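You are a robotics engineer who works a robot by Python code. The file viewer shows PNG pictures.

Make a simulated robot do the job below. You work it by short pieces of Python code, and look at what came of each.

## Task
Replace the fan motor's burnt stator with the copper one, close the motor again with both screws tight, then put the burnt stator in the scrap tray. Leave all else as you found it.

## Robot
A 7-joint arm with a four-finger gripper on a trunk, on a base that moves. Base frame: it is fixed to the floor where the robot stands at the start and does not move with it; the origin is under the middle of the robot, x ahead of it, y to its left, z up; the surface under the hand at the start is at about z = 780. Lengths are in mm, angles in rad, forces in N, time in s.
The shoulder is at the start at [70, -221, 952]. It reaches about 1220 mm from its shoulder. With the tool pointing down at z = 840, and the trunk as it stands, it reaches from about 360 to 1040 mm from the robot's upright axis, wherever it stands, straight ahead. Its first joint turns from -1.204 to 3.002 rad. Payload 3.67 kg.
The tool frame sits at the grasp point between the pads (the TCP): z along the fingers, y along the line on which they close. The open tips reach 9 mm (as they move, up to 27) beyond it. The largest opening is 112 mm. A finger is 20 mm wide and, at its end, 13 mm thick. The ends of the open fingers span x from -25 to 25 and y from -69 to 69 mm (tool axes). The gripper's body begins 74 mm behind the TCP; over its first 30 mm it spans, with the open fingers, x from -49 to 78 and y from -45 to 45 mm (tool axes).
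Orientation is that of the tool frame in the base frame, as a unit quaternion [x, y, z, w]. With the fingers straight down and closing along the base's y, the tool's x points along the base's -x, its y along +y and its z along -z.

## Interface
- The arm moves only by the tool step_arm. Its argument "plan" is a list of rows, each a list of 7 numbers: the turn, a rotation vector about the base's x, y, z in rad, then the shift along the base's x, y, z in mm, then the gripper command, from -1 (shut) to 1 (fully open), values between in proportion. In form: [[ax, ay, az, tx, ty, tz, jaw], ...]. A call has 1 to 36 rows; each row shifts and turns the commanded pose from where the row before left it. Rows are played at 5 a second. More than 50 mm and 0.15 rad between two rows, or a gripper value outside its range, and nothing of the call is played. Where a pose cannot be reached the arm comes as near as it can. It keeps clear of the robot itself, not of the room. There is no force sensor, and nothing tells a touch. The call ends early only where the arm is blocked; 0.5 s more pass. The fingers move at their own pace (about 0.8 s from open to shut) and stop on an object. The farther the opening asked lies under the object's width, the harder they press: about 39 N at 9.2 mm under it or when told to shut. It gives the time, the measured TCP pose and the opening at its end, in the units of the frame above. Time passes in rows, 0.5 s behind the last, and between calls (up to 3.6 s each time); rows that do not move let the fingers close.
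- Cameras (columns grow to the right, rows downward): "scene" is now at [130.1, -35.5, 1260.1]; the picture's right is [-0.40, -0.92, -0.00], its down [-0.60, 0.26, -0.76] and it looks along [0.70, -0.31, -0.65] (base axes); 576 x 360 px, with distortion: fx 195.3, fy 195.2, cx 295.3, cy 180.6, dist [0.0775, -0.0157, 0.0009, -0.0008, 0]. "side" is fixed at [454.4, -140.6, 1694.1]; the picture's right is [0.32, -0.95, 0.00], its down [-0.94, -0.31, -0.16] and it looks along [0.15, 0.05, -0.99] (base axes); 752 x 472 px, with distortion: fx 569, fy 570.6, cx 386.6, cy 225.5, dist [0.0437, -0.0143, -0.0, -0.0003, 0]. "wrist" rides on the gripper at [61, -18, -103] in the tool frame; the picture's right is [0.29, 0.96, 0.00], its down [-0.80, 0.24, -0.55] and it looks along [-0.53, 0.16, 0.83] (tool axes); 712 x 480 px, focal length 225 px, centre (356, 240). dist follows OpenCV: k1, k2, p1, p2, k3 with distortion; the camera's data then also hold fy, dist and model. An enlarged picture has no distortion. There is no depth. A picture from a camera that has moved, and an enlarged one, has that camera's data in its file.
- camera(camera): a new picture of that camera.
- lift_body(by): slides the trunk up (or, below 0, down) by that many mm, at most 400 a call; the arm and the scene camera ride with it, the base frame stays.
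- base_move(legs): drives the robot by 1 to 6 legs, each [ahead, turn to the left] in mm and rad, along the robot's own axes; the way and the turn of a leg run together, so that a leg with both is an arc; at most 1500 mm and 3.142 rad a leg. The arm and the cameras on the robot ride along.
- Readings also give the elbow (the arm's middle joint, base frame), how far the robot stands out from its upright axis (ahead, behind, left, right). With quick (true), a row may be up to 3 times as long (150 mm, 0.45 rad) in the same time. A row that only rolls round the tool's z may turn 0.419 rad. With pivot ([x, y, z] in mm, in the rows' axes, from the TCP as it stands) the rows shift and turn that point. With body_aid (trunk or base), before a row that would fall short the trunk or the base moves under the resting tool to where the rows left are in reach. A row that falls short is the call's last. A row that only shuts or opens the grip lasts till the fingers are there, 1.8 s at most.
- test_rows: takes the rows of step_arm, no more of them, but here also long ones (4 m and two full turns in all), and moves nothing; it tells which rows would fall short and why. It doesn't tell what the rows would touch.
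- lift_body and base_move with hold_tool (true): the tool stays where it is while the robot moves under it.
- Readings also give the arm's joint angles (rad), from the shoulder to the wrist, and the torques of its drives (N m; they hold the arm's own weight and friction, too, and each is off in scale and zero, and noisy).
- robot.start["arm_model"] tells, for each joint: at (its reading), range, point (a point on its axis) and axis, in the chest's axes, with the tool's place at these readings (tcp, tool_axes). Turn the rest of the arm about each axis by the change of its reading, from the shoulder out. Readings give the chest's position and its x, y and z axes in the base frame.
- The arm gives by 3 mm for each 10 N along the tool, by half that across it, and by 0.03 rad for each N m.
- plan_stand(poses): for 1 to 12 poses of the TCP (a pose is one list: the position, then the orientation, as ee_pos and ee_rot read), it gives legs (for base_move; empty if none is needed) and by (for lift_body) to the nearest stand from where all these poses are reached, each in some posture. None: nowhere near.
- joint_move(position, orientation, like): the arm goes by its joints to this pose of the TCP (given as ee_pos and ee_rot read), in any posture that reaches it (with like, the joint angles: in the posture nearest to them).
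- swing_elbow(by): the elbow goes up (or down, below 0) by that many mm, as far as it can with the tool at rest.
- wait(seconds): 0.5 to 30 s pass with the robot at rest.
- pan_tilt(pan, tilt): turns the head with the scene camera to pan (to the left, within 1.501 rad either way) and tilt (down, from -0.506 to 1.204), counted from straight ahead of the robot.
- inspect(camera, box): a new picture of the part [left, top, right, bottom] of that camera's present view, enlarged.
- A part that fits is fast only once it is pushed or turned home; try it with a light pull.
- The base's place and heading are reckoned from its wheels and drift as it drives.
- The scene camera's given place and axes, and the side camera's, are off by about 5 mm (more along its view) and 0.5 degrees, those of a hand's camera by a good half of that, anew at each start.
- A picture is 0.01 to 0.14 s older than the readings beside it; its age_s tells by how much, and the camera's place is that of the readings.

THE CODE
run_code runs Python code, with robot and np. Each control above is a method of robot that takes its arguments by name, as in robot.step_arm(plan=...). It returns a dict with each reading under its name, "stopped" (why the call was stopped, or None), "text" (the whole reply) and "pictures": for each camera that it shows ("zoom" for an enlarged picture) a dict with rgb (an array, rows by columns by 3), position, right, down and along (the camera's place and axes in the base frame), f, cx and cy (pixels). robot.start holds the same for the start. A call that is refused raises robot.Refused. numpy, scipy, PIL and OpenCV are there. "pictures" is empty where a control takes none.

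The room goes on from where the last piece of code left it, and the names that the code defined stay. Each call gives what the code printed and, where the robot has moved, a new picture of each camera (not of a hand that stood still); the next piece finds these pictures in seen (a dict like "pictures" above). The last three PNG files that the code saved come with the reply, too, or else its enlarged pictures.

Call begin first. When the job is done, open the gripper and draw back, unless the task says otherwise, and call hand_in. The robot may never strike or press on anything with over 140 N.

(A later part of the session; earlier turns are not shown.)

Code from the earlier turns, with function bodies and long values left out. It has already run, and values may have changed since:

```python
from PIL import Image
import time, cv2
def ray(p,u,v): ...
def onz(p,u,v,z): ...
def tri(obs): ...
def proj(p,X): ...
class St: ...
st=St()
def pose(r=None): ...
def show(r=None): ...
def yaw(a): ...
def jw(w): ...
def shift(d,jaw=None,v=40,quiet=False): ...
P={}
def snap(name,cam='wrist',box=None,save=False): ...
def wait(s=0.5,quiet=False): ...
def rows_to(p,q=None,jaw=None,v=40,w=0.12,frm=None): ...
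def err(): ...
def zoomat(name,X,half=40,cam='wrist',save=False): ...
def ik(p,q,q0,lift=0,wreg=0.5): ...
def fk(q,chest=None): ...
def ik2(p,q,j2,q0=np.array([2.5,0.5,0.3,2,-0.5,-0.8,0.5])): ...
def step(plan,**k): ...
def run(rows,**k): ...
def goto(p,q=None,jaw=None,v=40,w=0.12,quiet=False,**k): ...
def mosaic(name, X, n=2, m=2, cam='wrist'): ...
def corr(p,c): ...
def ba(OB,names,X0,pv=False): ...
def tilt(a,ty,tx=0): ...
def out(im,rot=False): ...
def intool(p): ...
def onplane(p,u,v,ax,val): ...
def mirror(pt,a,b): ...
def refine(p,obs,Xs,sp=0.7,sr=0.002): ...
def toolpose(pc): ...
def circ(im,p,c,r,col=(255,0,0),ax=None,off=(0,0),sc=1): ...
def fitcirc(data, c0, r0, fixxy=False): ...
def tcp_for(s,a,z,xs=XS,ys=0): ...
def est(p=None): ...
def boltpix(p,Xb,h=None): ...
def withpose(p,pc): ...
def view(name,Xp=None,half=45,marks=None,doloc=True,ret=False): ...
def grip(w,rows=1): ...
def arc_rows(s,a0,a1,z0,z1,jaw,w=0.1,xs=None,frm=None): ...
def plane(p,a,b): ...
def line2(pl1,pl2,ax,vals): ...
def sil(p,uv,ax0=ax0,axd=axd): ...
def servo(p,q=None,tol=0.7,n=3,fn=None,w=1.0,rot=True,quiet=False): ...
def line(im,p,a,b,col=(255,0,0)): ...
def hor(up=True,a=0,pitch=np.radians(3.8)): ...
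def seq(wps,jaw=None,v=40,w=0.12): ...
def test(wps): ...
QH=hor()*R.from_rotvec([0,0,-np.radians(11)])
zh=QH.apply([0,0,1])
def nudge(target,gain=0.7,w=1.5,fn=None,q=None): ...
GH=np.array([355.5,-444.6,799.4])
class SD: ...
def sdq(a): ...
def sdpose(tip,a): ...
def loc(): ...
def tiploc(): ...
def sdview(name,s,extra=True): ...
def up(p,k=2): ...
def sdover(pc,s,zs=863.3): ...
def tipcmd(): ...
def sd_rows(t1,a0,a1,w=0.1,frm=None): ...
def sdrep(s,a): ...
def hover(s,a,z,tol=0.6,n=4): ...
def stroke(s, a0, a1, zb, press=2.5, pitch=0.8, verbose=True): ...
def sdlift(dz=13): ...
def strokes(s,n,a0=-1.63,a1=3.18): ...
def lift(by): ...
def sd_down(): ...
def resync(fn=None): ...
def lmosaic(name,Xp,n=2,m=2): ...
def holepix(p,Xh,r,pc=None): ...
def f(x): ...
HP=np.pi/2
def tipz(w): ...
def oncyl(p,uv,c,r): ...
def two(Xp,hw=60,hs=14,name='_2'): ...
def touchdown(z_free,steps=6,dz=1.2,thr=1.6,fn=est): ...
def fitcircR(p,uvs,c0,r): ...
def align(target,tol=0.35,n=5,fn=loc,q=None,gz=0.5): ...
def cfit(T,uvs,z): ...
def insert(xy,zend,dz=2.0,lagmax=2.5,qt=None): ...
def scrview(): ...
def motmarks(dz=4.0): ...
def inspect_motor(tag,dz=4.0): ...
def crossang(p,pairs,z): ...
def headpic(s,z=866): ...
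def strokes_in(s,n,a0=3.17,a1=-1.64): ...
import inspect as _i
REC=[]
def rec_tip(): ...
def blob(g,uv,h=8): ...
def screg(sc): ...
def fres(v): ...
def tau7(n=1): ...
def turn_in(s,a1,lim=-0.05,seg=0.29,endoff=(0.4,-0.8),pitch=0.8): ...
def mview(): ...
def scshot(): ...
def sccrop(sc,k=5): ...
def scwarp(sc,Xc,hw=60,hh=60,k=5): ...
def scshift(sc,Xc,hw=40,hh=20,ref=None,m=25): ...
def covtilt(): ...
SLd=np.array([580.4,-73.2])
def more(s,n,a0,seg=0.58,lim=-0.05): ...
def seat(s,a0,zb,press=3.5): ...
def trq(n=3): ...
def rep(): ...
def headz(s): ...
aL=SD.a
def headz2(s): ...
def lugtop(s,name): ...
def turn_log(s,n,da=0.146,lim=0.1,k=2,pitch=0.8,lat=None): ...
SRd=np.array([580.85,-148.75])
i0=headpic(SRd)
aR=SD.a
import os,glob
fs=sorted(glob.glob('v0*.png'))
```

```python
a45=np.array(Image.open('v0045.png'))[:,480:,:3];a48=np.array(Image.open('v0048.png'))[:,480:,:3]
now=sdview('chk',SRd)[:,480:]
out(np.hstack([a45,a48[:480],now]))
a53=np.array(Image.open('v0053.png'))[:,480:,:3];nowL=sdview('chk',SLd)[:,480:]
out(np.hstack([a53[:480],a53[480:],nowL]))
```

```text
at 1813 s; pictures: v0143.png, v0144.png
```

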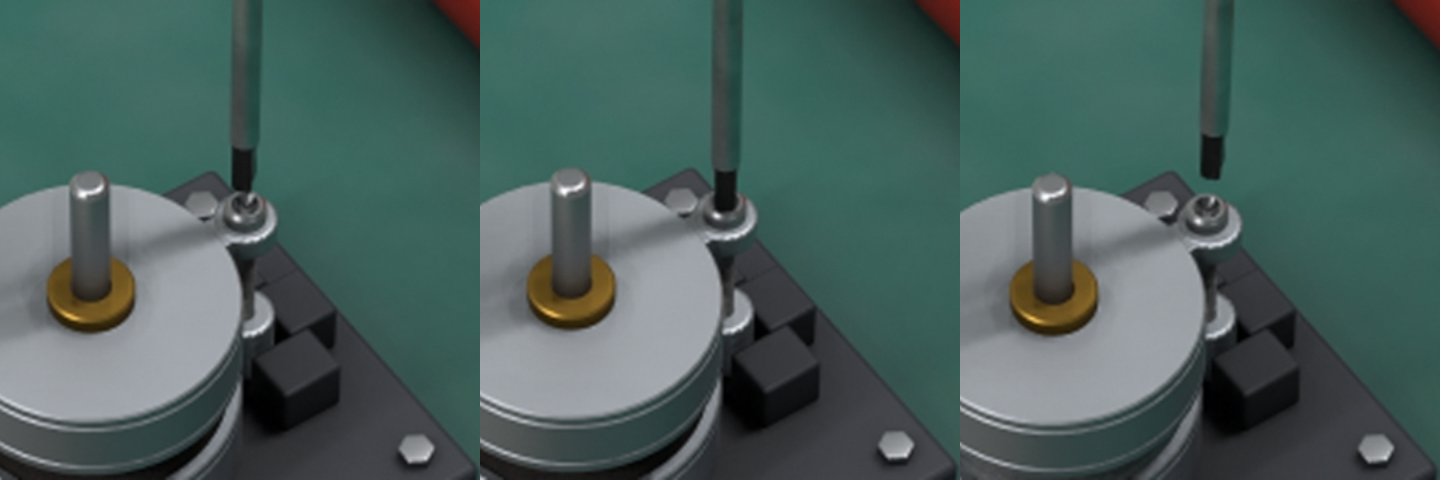

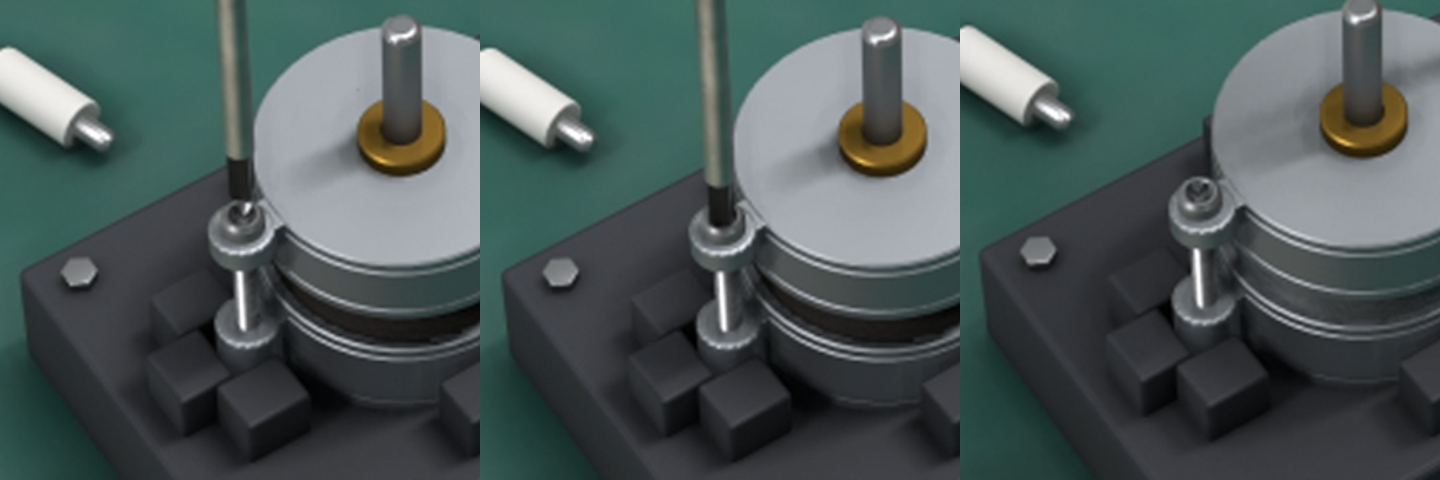

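```python
def pm(A,B,box,guess=(0,0),m=9,k=4):
    g=lambda I:cv2.resize(cv2.cvtColor(np.ascontiguousarray(I),cv2.COLOR_RGB2GRAY).astype(np.float32),None,fx=k,fy=k,interpolation=cv2.INTER_CUBIC)
    a,b=g(A),g(B);x0,y0,x1,y1=box;t=a[y0*k:y1*k,x0*k:x1*k]
    X0=max(0,x0+guess[0]-m);Y0=max(0,y0+guess[1]-m)
    s=b[Y0*k:(y1+guess[1]+m)*k,X0*k:(x1+guess[0]+m)*k]
    r=cv2.matchTemplate(s,t,cv2.TM_CCOEFF_NORMED);_,mx,_,l=cv2.minMaxLoc(r)
    return np.array([l[0]/k+X0-x0,l[1]/k+Y0-y0]),round(mx,2)
BR=dict(block=(262,335,345,430),hlug=(250,292,278,340),clug=(232,232,282,260),head=(229,204,264,232),bush=(45,280,138,335),shaft=(66,168,112,205),covfar=(110,180,180,215),covnear=(120,380,200,440))
BL=dict(block=(150,350,310,440),hlug=(212,318,275,360),clug=(206,246,272,274),head=(222,212,258,243),bush=(355,125,448,178),shaft=(380,30,424,52),hrim=(330,338,440,365),covnear=(330,255,440,275))
def cmp(A,B,BX,guess):
    d0,_=pm(A,B,BX['block'],guess)
    for k,b in BX.items():
        d,c=pm(A,B,b,tuple(np.round(d0).astype(int)));print('  ',k,d-d0,c)
print('right');cmp(a45,now,BR,(0,0));print('left');cmp(a53[:480],nowL,BL,(0,-21))
z=lambda I,x,y:cv2.resize(I[y-40:y+140,x-60:x+60],None,fx=3,fy=3,interpolation=cv2.INTER_CUBIC)
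dR=np.round(pm(a45,now,BR['block'])[0]).astype(int);dL=np.round(pm(a53[:480],nowL,BL['block'],(0,-21))[0]).astype(int)
out(np.hstack([z(a45,246,215),z(now,246+dR[0],215+dR[1]),z(a53[:480],240,222),z(nowL,240+dL[0],222+dL[1])]))
```

```text
right
   block [0. 0.] 0.99
   hlug [1.75 2.  ] 0.99
   clug [5.   4.75] 0.98
   head [2.   2.75] 0.99
   bush [3.   2.75] 1.0
   shaft [2.75 2.75] 0.99
   covfar [2.5 2.5] 0.99
   covnear [3.25 2.75] 1.0
left
   block [0. 0.] 0.97
   hlug [-2. -2.] 0.98
   clug [ 0.5  -0.75] 0.95
   head [-2.   -1.75] 0.9
   bush [3.75 3.  ] 0.98
   shaft [1.25 2.  ] 0.97
   hrim [-2.5  -1.25] 0.93
   covnear [3.75 2.25] 0.97
at 1813 s; pictures: v0145.png
```

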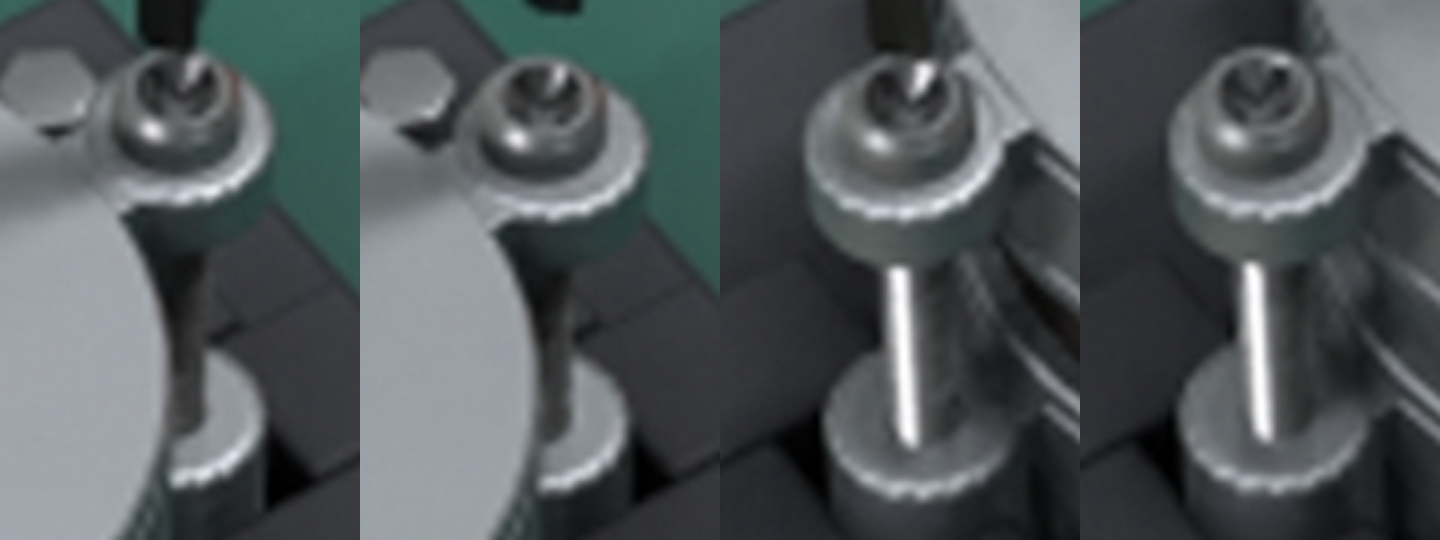

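```python
def over_to(s,a):
    wait(0.5,True);t,_=tiploc()
    shift([0,0,916-t[2]],v=6,quiet=True)
    n=max(np.linalg.norm(tipcmd()[:2]-s)/8,abs(a-SD.a)/0.13,1)
    if abs(a-SD.a)>0.2: run(sd_rows(np.r_[s,tipcmd()[2]],SD.a,a,abs(a-SD.a)/n))
    else: goto(*sdpose(np.r_[s,tipcmd()[2]],a),v=8,quiet=True)
    SD.a=a;wait(0.5,True);resync();SD.off={}
    d=hover(s,a,876);i2=sdview('chk2',s);o=sdover(P['chk2'],s,860);out(o[300:760,400:860]);return d
SLd=np.array([580.9,-73.3])
print(over_to(SLd,aL+2*HP))
```

```text
resync [ 1.54  0.3  -0.57]
[0.3  0.05 0.57]
at 1829 s; pictures: scene, wrist, side, v0146.png
```

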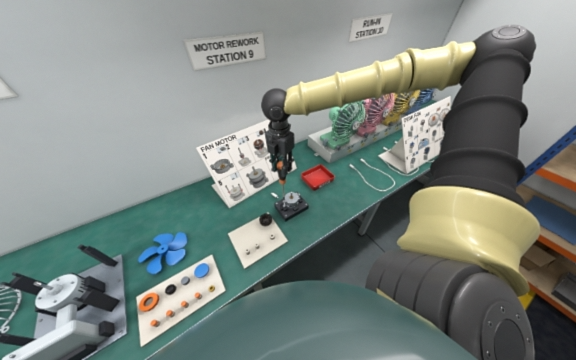

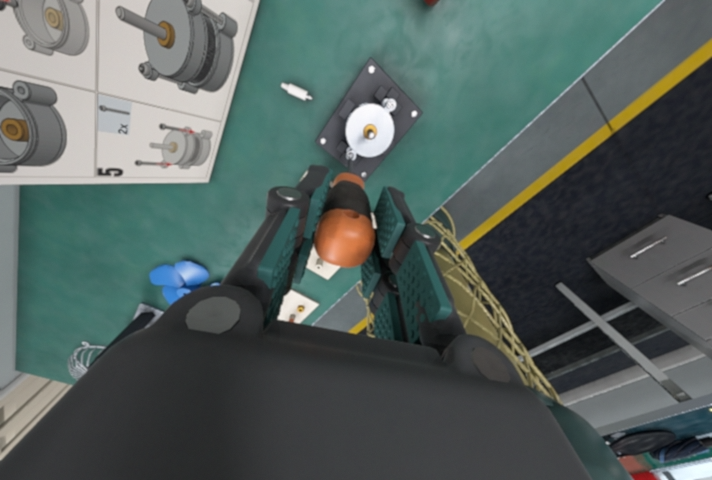

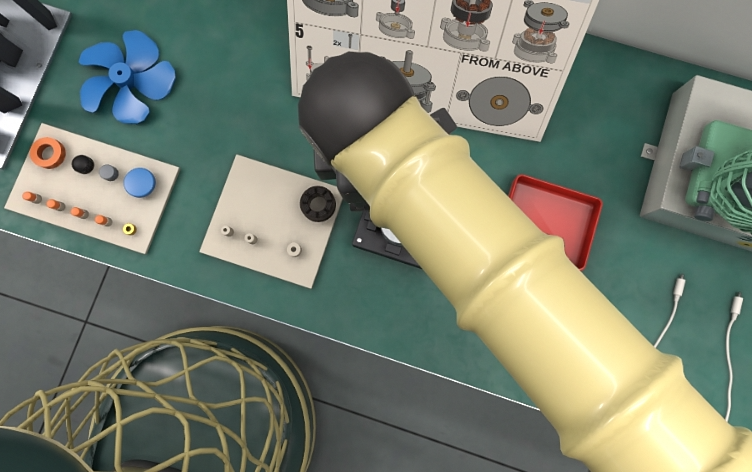

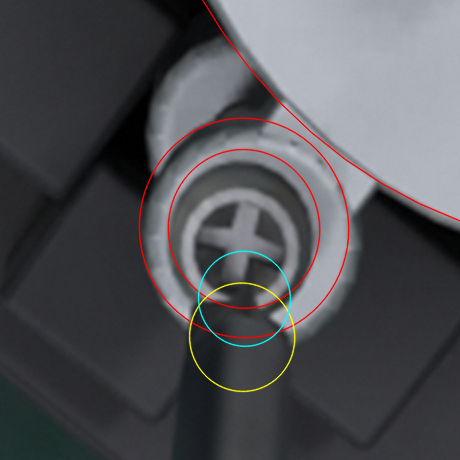

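```python
t0=seat(SLd,SD.a,859.0,press=5.0);i0=headpic(SLd);rep()
hit=turn_log(SLd,20,da=0.1,lim=0.08,k=3,lat=(0,-0.5))
sdrep(SLd,SD.a);print(covtilt())
out(np.hstack([i0,headpic(SLd)]))
out(sdview('chk',SLd))
```

```text
hover [-0.45  0.4  -0.19] free off -0.2 seat [  0.01  -0.01 858.89] cmd [ -0.72  -0.23 854.2 ] ('ABCD', 0.31)
cmd 854.2 loc 858.9 est 859.5 [ 24.26 -19.5    7.92  -2.77  -0.17  -0.31  -0.37]
1.86:-0.10(9) 1.76:-0.11(8) 1.66:-0.04(15) 1.56:-0.05(15) 1.46:-0.13(11) 1.36:-0.10(10) 1.26:-0.10(12) 1.16:-0.05(15) 1.06:-0.11(10) 0.96:-0.03(11) 0.86:0.01(15) 0.76:0.05(20) 0.66:0.51(30) HIT
a 0.66 tip [ -0.26   0.53 858.26] cmd [ -0.72  -0.56 854.04] drot [ 4.14 -3.69 29.82] ('ABCD', 0.37) tau [-3.48, -0.23, -0.11, 0.56] w 32.4 j2,j7 1.063 0.288
{'L': (0, 5, 0.97), 'B': (2, 3, 0.99), 'R': (1, 2, 0.96)}
at 1860 s; pictures: scene, wrist, side, v0147.png, v0148.png
```

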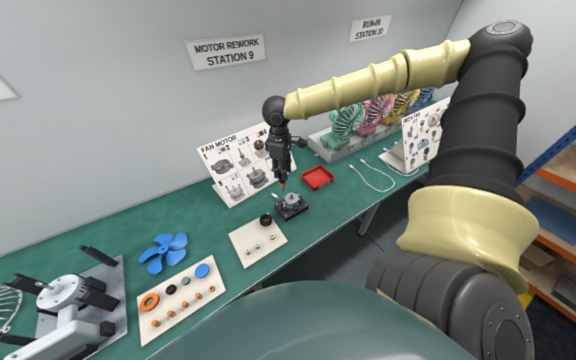

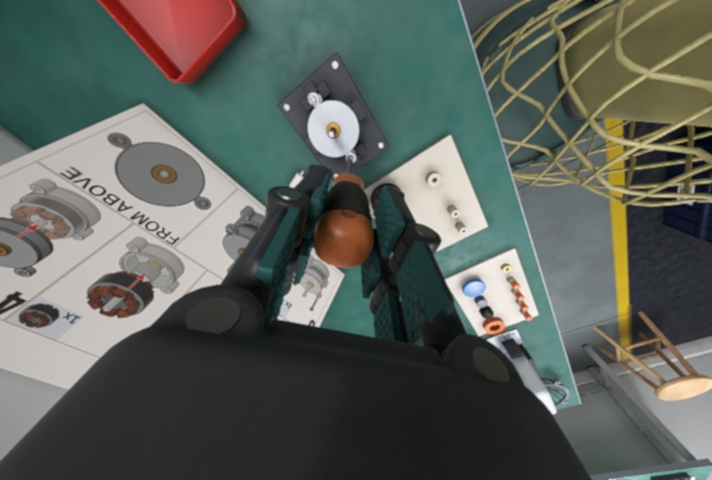

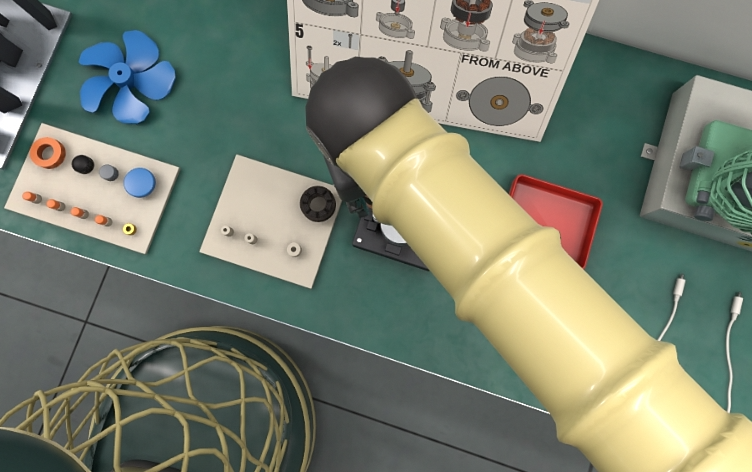

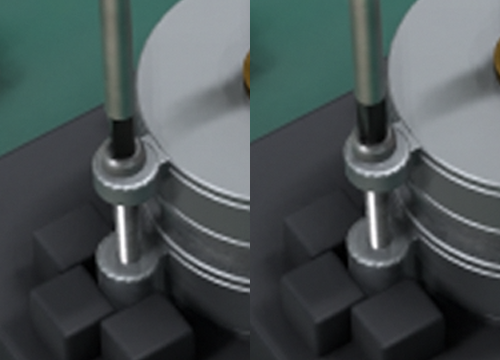

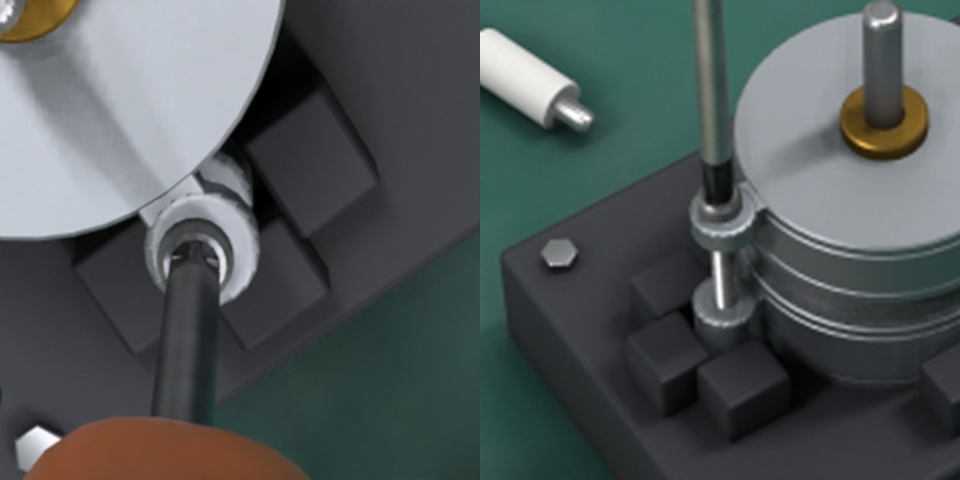

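```python
for i in range(3):
    run(sd_rows(tipcmd(),SD.a,SD.a+0.05,0.1));SD.a+=0.05;v=tau7(3);print(SD.a,v,st.last['gripper_width'])
    if v<-0.27: break
aL=SD.a
sdlift(18)
SRd=np.array([580.5,-148.75])
print(over_to(SRd,aR+2*HP))
out(sdview('chk',SRd))
```

```text
0.7131078051049446 -0.41 32.4
resync [ 2.25 -1.26  0.53]
[-0.76 -0.33 -0.33]
at 1879 s; pictures: scene, wrist, side, v0149.png, v0150.png
```

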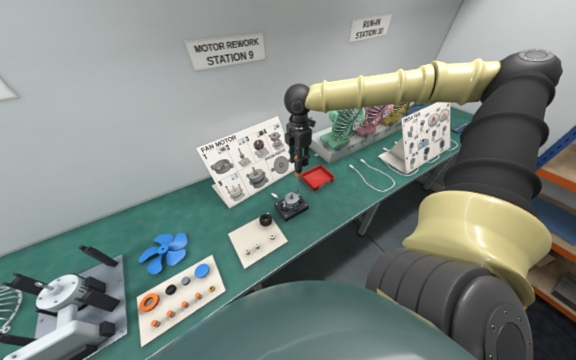

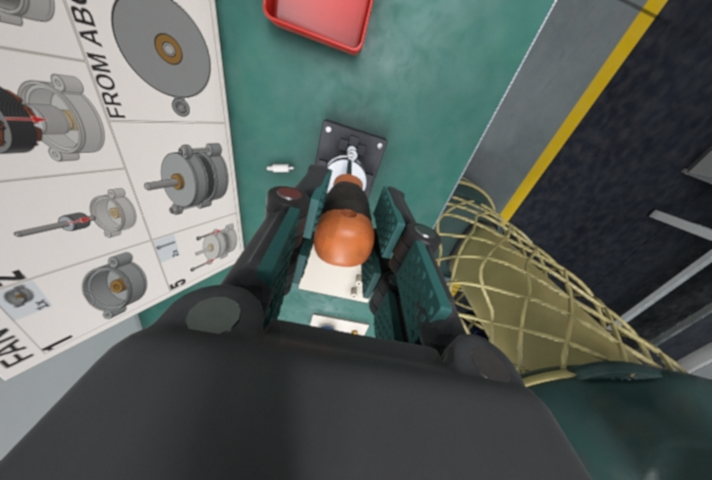

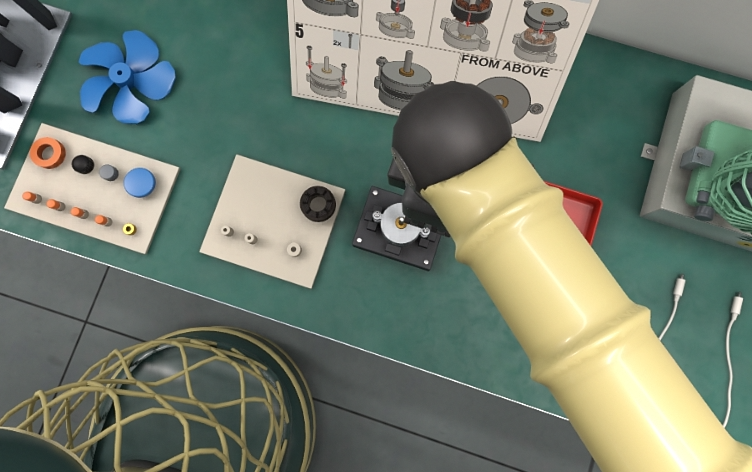

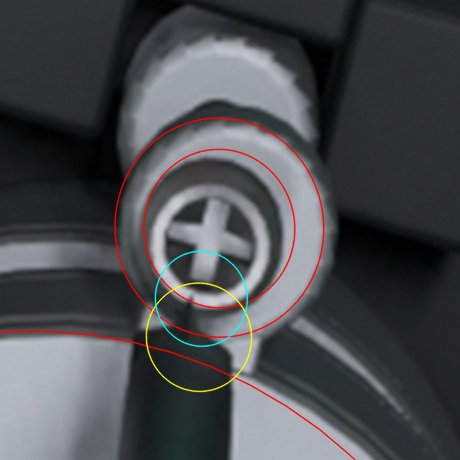

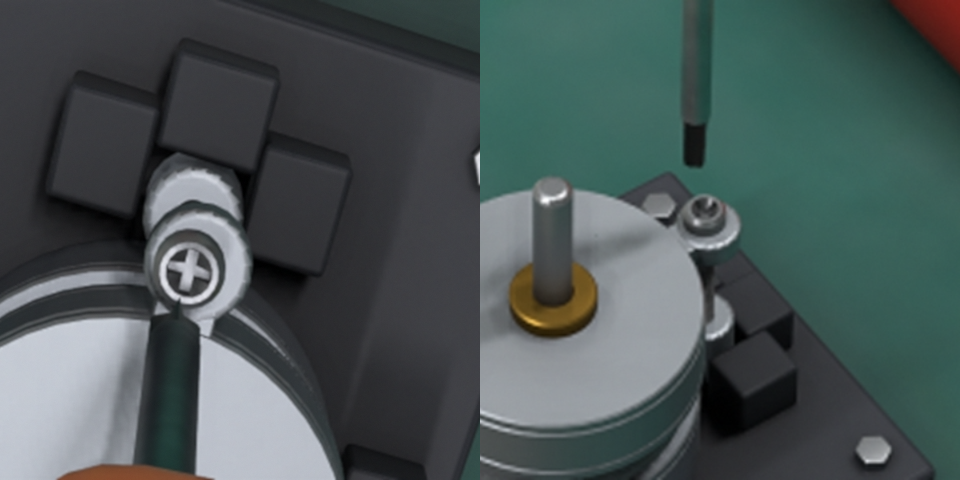

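```python
SD.tip=np.array([-6.8,0.4,193.5]);SRd=np.array([581.0,-148.75]);SD.off={}
print(hover(SRd,SD.a,871))
i=sdview('chk',SRd);o=sdover(P['chk'],SRd,860);out(np.hstack([i[:,480:],o[380:860,380:860]]))
p=snap('hd',box=[290,140,410,280]);out(p['rgb'])
```

```text
[-0.    0.25  0.52]
at 1885 s; pictures: scene, wrist, side, v0151.png, v0152.png
```

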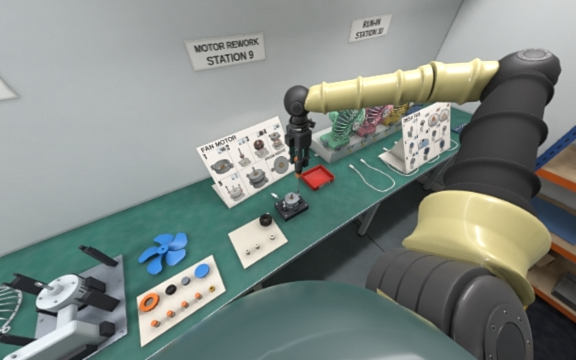

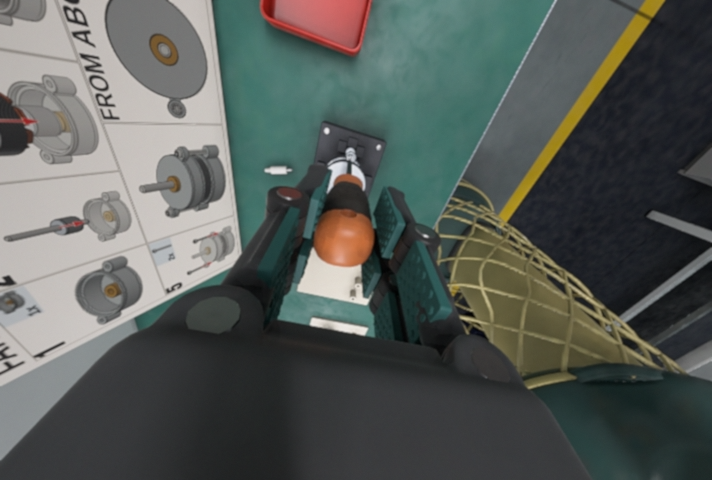

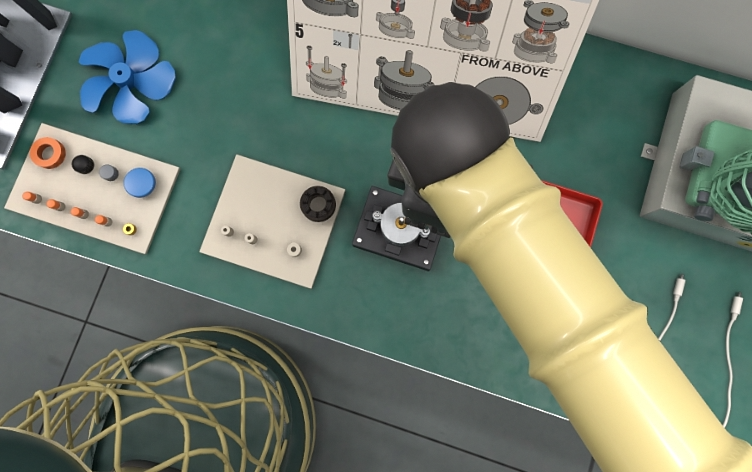

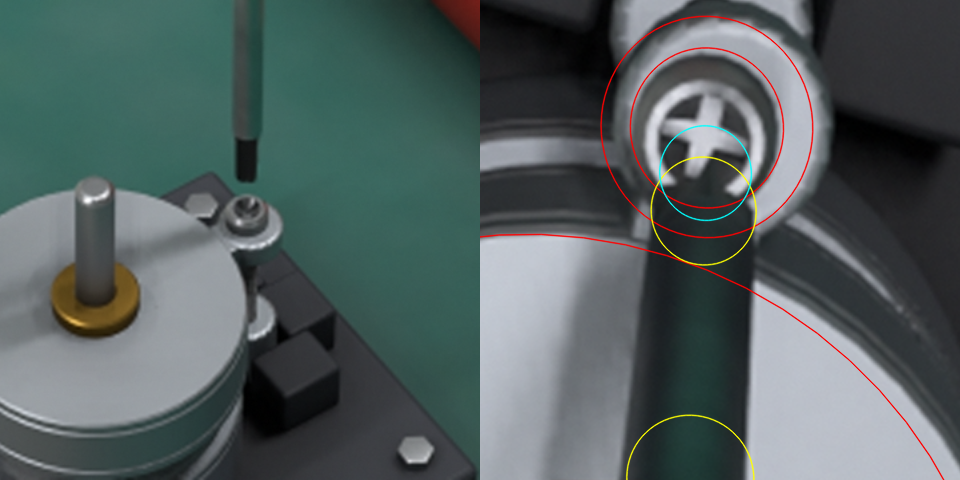

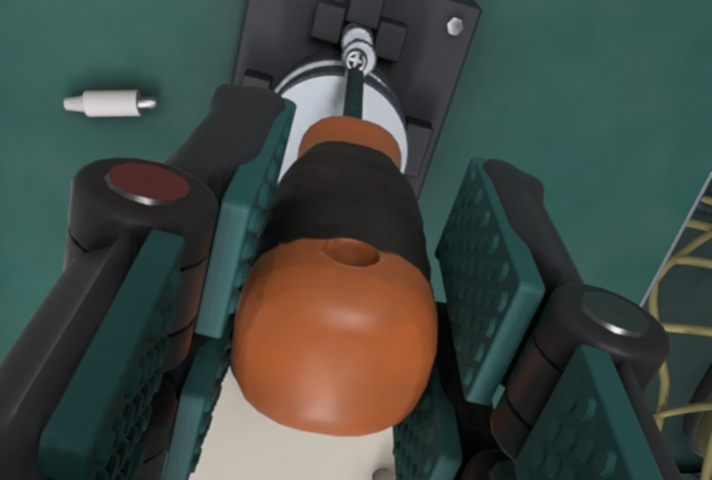

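```python
run(sd_rows(tipcmd(),SD.a,1.49,0.1));SD.a=1.49;SD.off[(round(SRd[1]),round(1.49,1))]=tipcmd()-np.r_[SRd,871]
t0=seat(SRd,SD.a,858.5,press=5.0);i0=headpic(SRd);rep()
hit=turn_log(SRd,26,da=0.06,lim=0.2,k=3,lat=(0,-0.5))
sdrep(SRd,SD.a);print(covtilt())
out(np.hstack([i0,headpic(SRd)]))
out(sdview('chk',SRd))
p=snap('hd2',box=[290,140,410,280]);out(p['rgb'])
```

```text
hover [-1.07  0.3   0.34] free off -0.7 seat [ -0.02   0.26 858.88] cmd [  0.96  -0.6  854.17] ('AD', 0.14)
cmd 854.2 loc 858.9 est 858.9 [ 21.67 -22.54   7.99  -2.25  -0.18   0.12  -0.36]
1.43:-0.34(3) 1.37:-0.12(11) 1.31:-0.07(12) 1.25:-0.05(12) 1.19:-0.09(13) 1.13:0.00(7) 1.07:0.52(29) HIT
a 1.07 tip [  0.72   1.38 857.74] cmd [  0.96  -0.74 854.12] drot [-5.13 -2.62 24.18] ('AD', 0.07) tau [-2.03, 0.29, 0.0, 0.53] w 32.4 j2,j7 1.21 -0.251
{'L': (2, 2, 0.96), 'B': (5, 2, 0.99), 'R': (3, 3, 0.97)}
at 1909 s; pictures: scene, wrist, side, v0153.png, v0154.png, v0155.png
```

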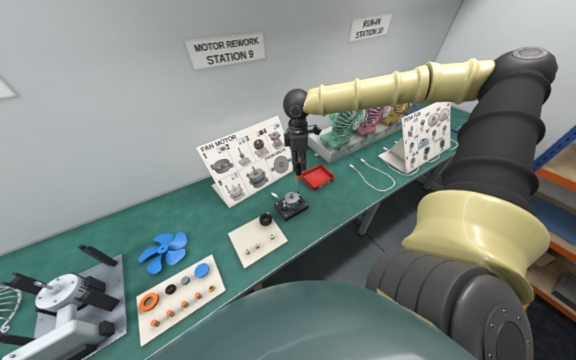

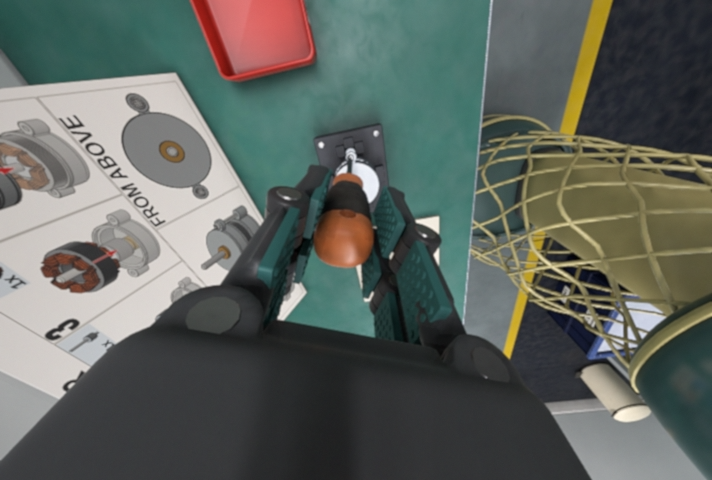

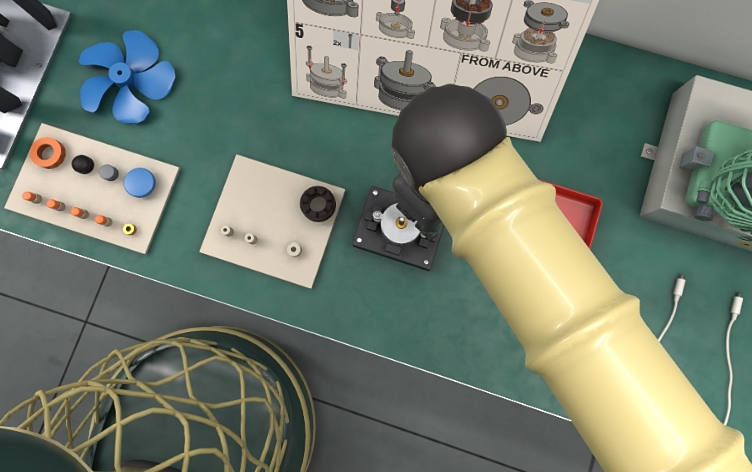

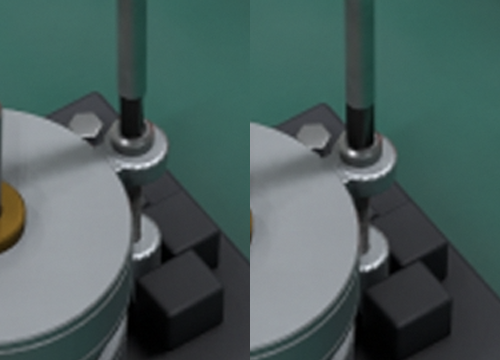

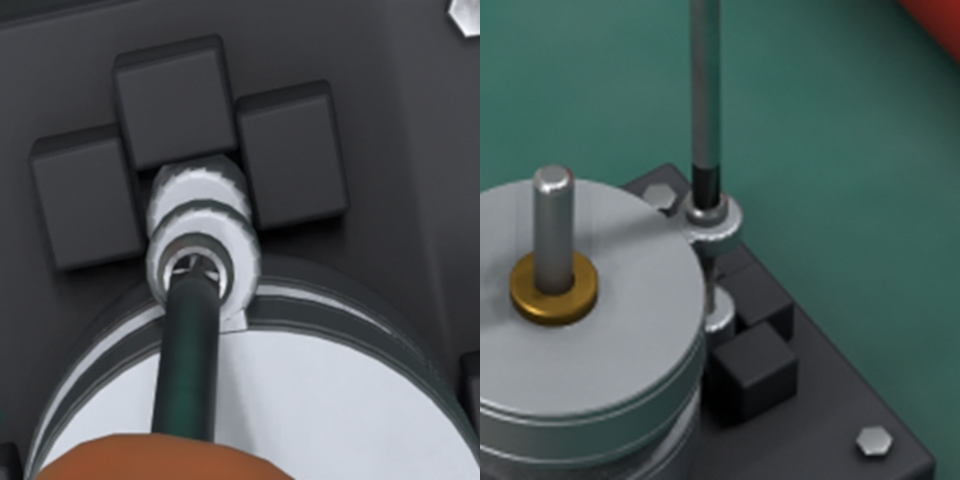

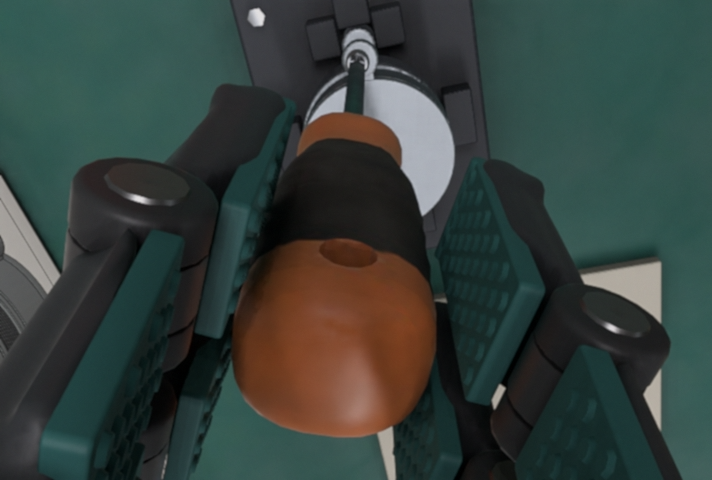

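```python
def hole(ref='hd2'):
    p=snap('_h',box=[290,140,410,280])
    d,c=pm(P[ref]['rgb'],p['rgb'],(312,232,386,275),m=25,k=2)
    d2,c2=pm(P[ref]['rgb'],p['rgb'],(232,340,440,440),m=8,k=2)
    return d,c,d2,c2
def crossview(s,z=864.5,half=9,n=360):
    e,q,k,m=loc();p=zoomat('_c',np.r_[s,z],20);pc=withpose(p,st.pc)
    g=np.linspace(half,-half,n);Y,Xx=np.meshgrid(g,g)
    Pw=np.stack([s[0]+Xx,s[1]+Y,np.full_like(Xx,z)],-1).reshape(-1,3)
    uv=proj(pc,Pw).T.reshape(n,n,2).astype(np.float32)
    return cv2.remap(pc['rgb'],uv[...,0],uv[...,1],cv2.INTER_CUBIC)
ims=[crossview(SRd)];print(hole())
for i in range(2):
    turn_log(SRd,1,da=0.05,lim=2,k=4);print(hole(),st.last['gripper_width']);ims.append(crossview(SRd))
    if tau7(3)>0.8: break
out(np.hstack(ims))
```

```text
(array([0., 0.]), 1.0, array([0., 0.]), 1.0)
1.02:0.51(34) 
(array([-4. , -3.5]), 0.98, array([-1., -2.]), 0.93) 32.4
0.97:0.08(14) 
(array([ -5.5, -11.5]), 0.88, array([-8. , -7.5]), 0.78) 31.4
at 1915 s; pictures: scene, wrist, side, v0156.png
```

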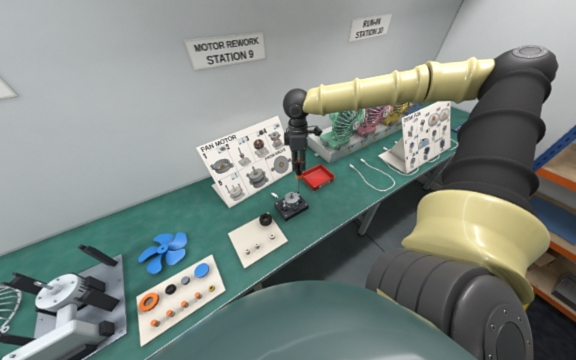

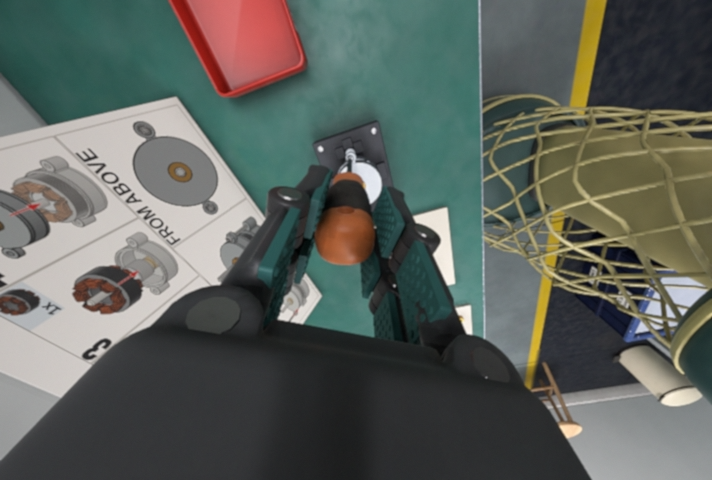

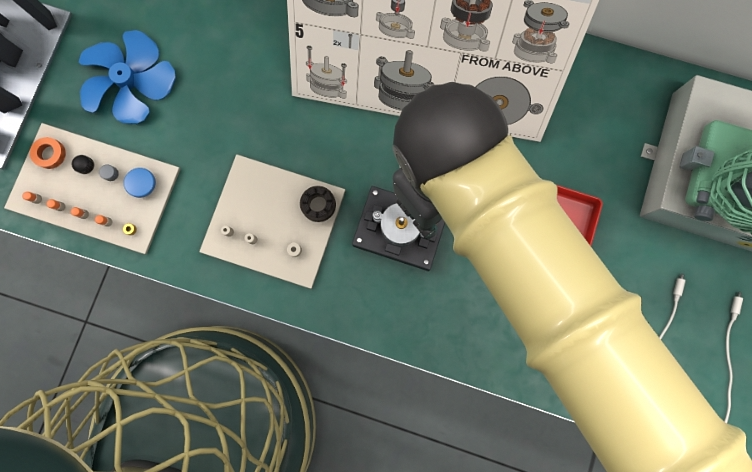

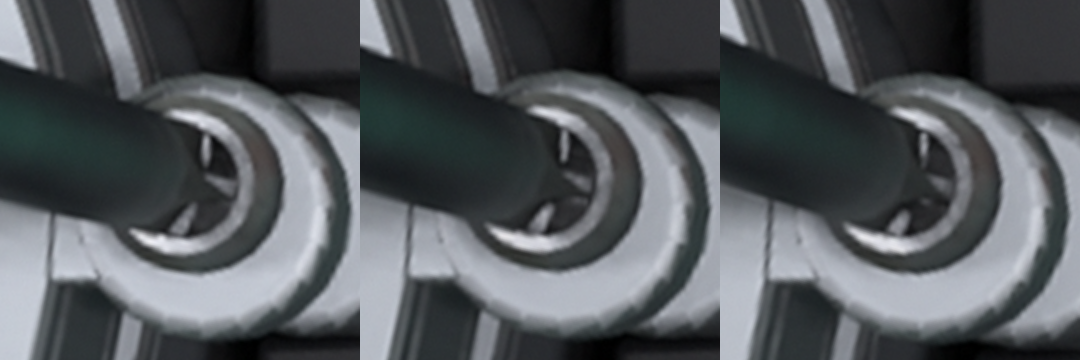

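```python
for i in range(3):
    run(sd_rows(tipcmd(),SD.a,SD.a+0.025,0.1));SD.a+=0.025;v=tau7(3);print(SD.a,v,st.last['gripper_width'])
    if v<-0.25: break
sdlift(20);wait(1,True);sdrep(SRd,SD.a)
i=sdview('chk',SRd);o=sdover(P['chk'],SRd,860);out(np.hstack([i[:,480:],o[380:860,380:860]]))
p=snap('hd3',box=[290,140,410,280]);out(np.hstack([P['hd']['rgb'],p['rgb']]))
out(np.hstack([sccrop(REC[0][2]),sccrop(scshot())]))
```

```text
0.9949999999999996 -0.35666666666666663 31.4
a 0.99 tip [ -0.39   0.15 873.13] cmd [  0.96  -0.74 874.11] drot [-2.55  1.89 -1.8 ] ('AD', 0.06) tau [-3.75, -0.22, -0.07, -0.36] w 31.4 j2,j7 1.204 -0.148
at 1919 s; pictures: scene, wrist, side, v0157.png, v0158.png, v0159.png
```

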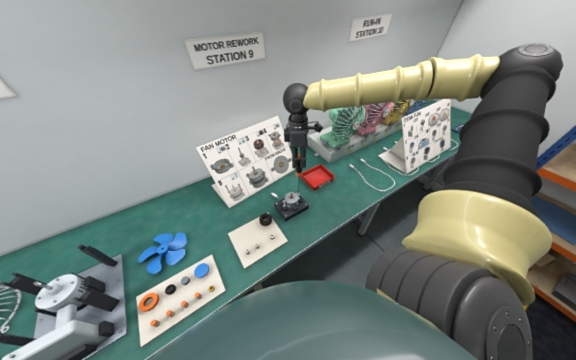

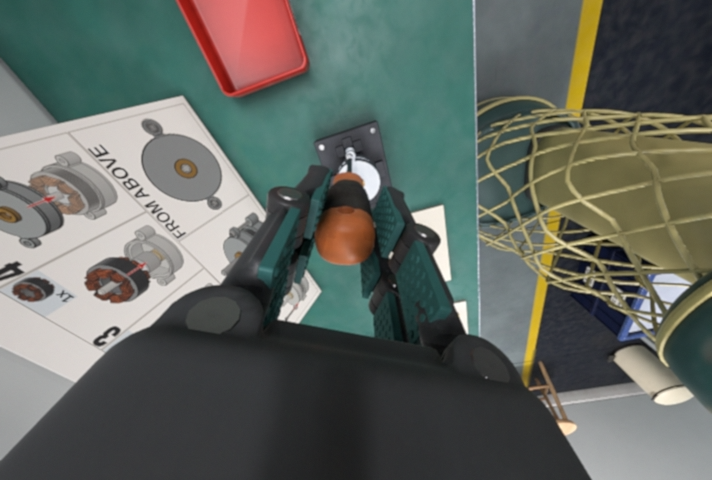

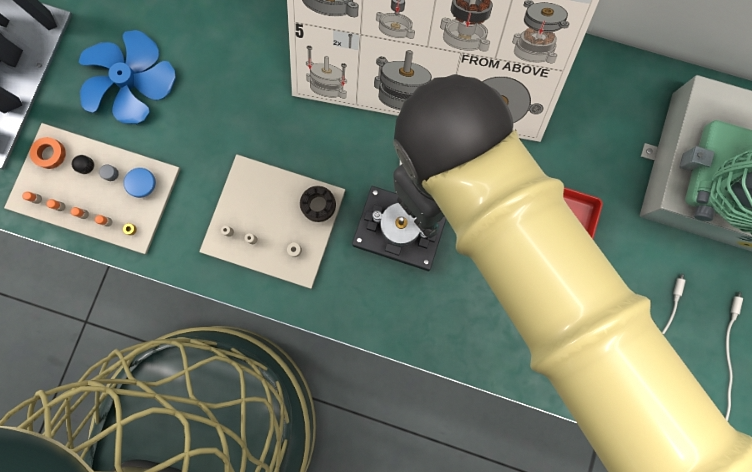

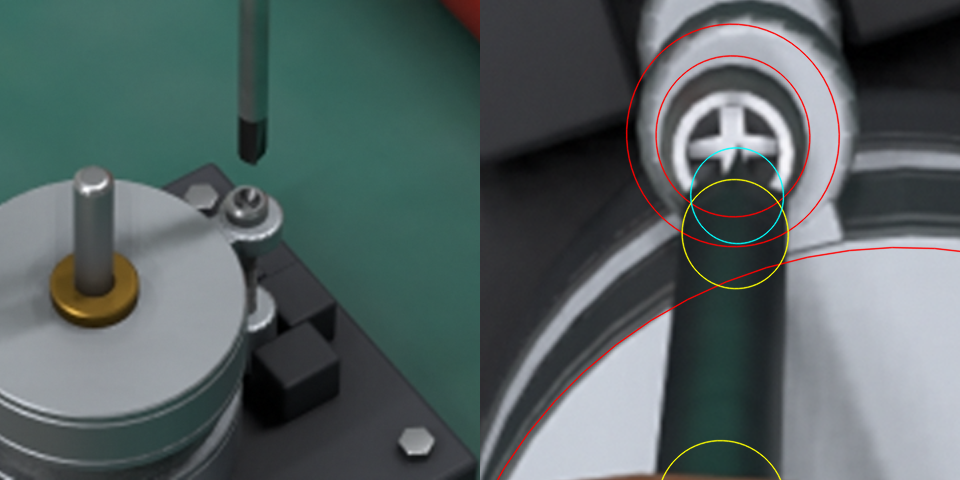

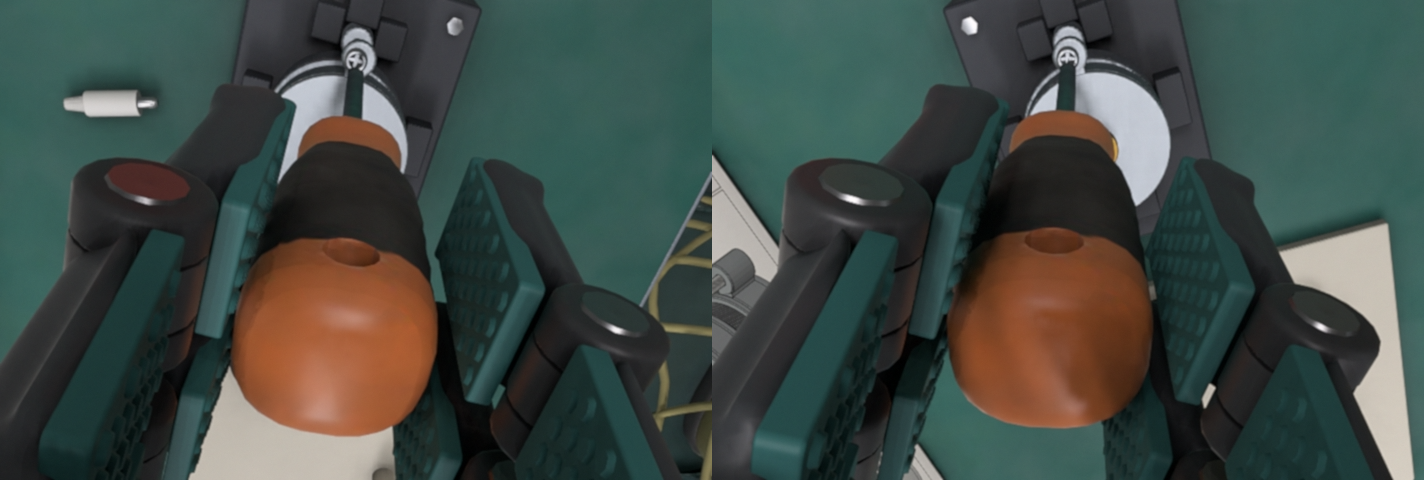

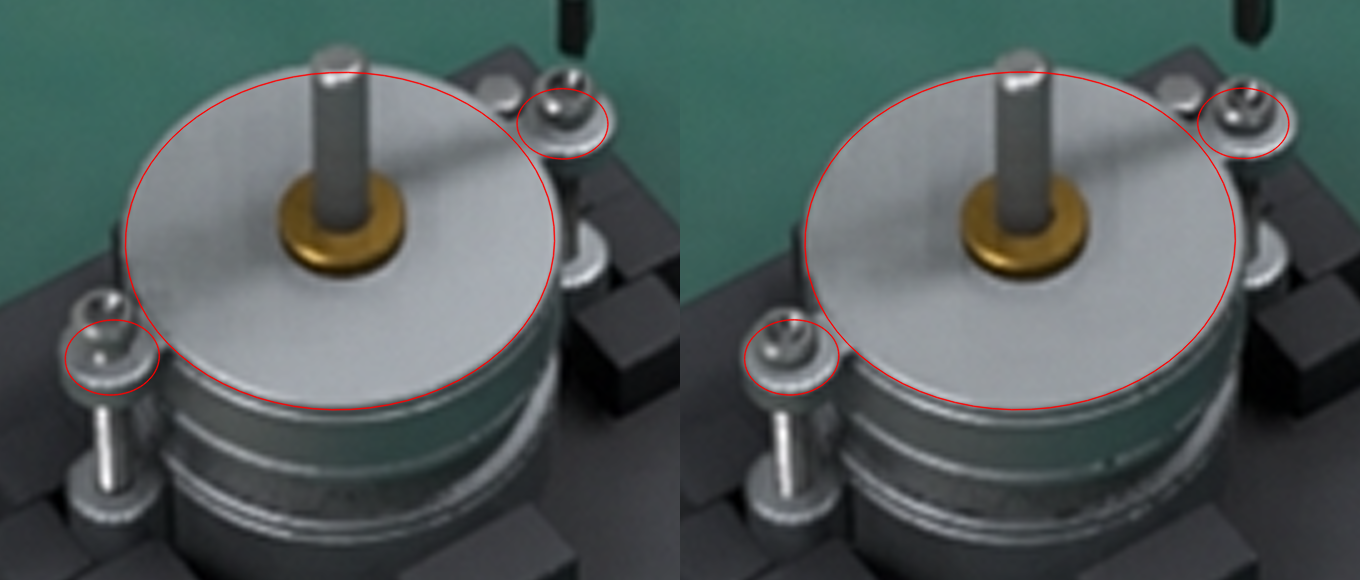

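```python
shift([0,0,45],v=6,quiet=True)
run(sd_rows(np.r_[tipcmd()[:2],920],SD.a,0.0,0.145));SD.a=0
goto([560,-220,1110],yaw(0),v=15)
print(GH,QH.as_matrix(),zh)
print('old tip',GH+QH.apply([-2.3,1.95,193.5]),'new',GH+QH.apply(SD.tip))
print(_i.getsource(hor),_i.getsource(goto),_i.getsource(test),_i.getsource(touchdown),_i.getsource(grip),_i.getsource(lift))
```

```text
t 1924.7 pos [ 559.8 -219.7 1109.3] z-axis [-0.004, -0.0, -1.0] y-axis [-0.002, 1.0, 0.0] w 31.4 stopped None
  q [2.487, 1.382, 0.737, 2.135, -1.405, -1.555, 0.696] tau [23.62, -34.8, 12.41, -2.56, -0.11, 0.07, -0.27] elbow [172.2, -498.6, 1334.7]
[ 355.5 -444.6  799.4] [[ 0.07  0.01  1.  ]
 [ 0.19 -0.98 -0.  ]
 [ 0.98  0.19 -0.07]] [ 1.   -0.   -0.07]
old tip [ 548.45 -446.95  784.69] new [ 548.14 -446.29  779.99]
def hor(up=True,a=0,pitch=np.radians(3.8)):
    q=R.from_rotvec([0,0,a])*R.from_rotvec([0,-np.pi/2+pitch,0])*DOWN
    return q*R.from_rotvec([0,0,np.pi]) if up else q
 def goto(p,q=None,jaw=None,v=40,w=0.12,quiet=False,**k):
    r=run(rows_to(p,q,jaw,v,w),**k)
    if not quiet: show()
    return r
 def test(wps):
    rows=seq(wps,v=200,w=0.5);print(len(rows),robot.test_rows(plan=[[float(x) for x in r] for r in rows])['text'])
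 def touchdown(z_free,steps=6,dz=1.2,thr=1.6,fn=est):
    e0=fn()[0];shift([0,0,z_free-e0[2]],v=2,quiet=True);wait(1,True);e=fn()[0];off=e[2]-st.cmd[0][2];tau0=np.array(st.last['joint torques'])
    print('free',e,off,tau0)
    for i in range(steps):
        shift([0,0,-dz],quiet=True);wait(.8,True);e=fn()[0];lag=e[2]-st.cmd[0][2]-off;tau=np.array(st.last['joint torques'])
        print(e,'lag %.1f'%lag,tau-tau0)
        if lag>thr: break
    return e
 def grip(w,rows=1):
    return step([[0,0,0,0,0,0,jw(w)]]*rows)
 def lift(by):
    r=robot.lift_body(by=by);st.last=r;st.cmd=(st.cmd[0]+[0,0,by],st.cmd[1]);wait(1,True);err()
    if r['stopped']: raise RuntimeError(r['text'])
at 1925 s; pictures: scene, wrist, side
```

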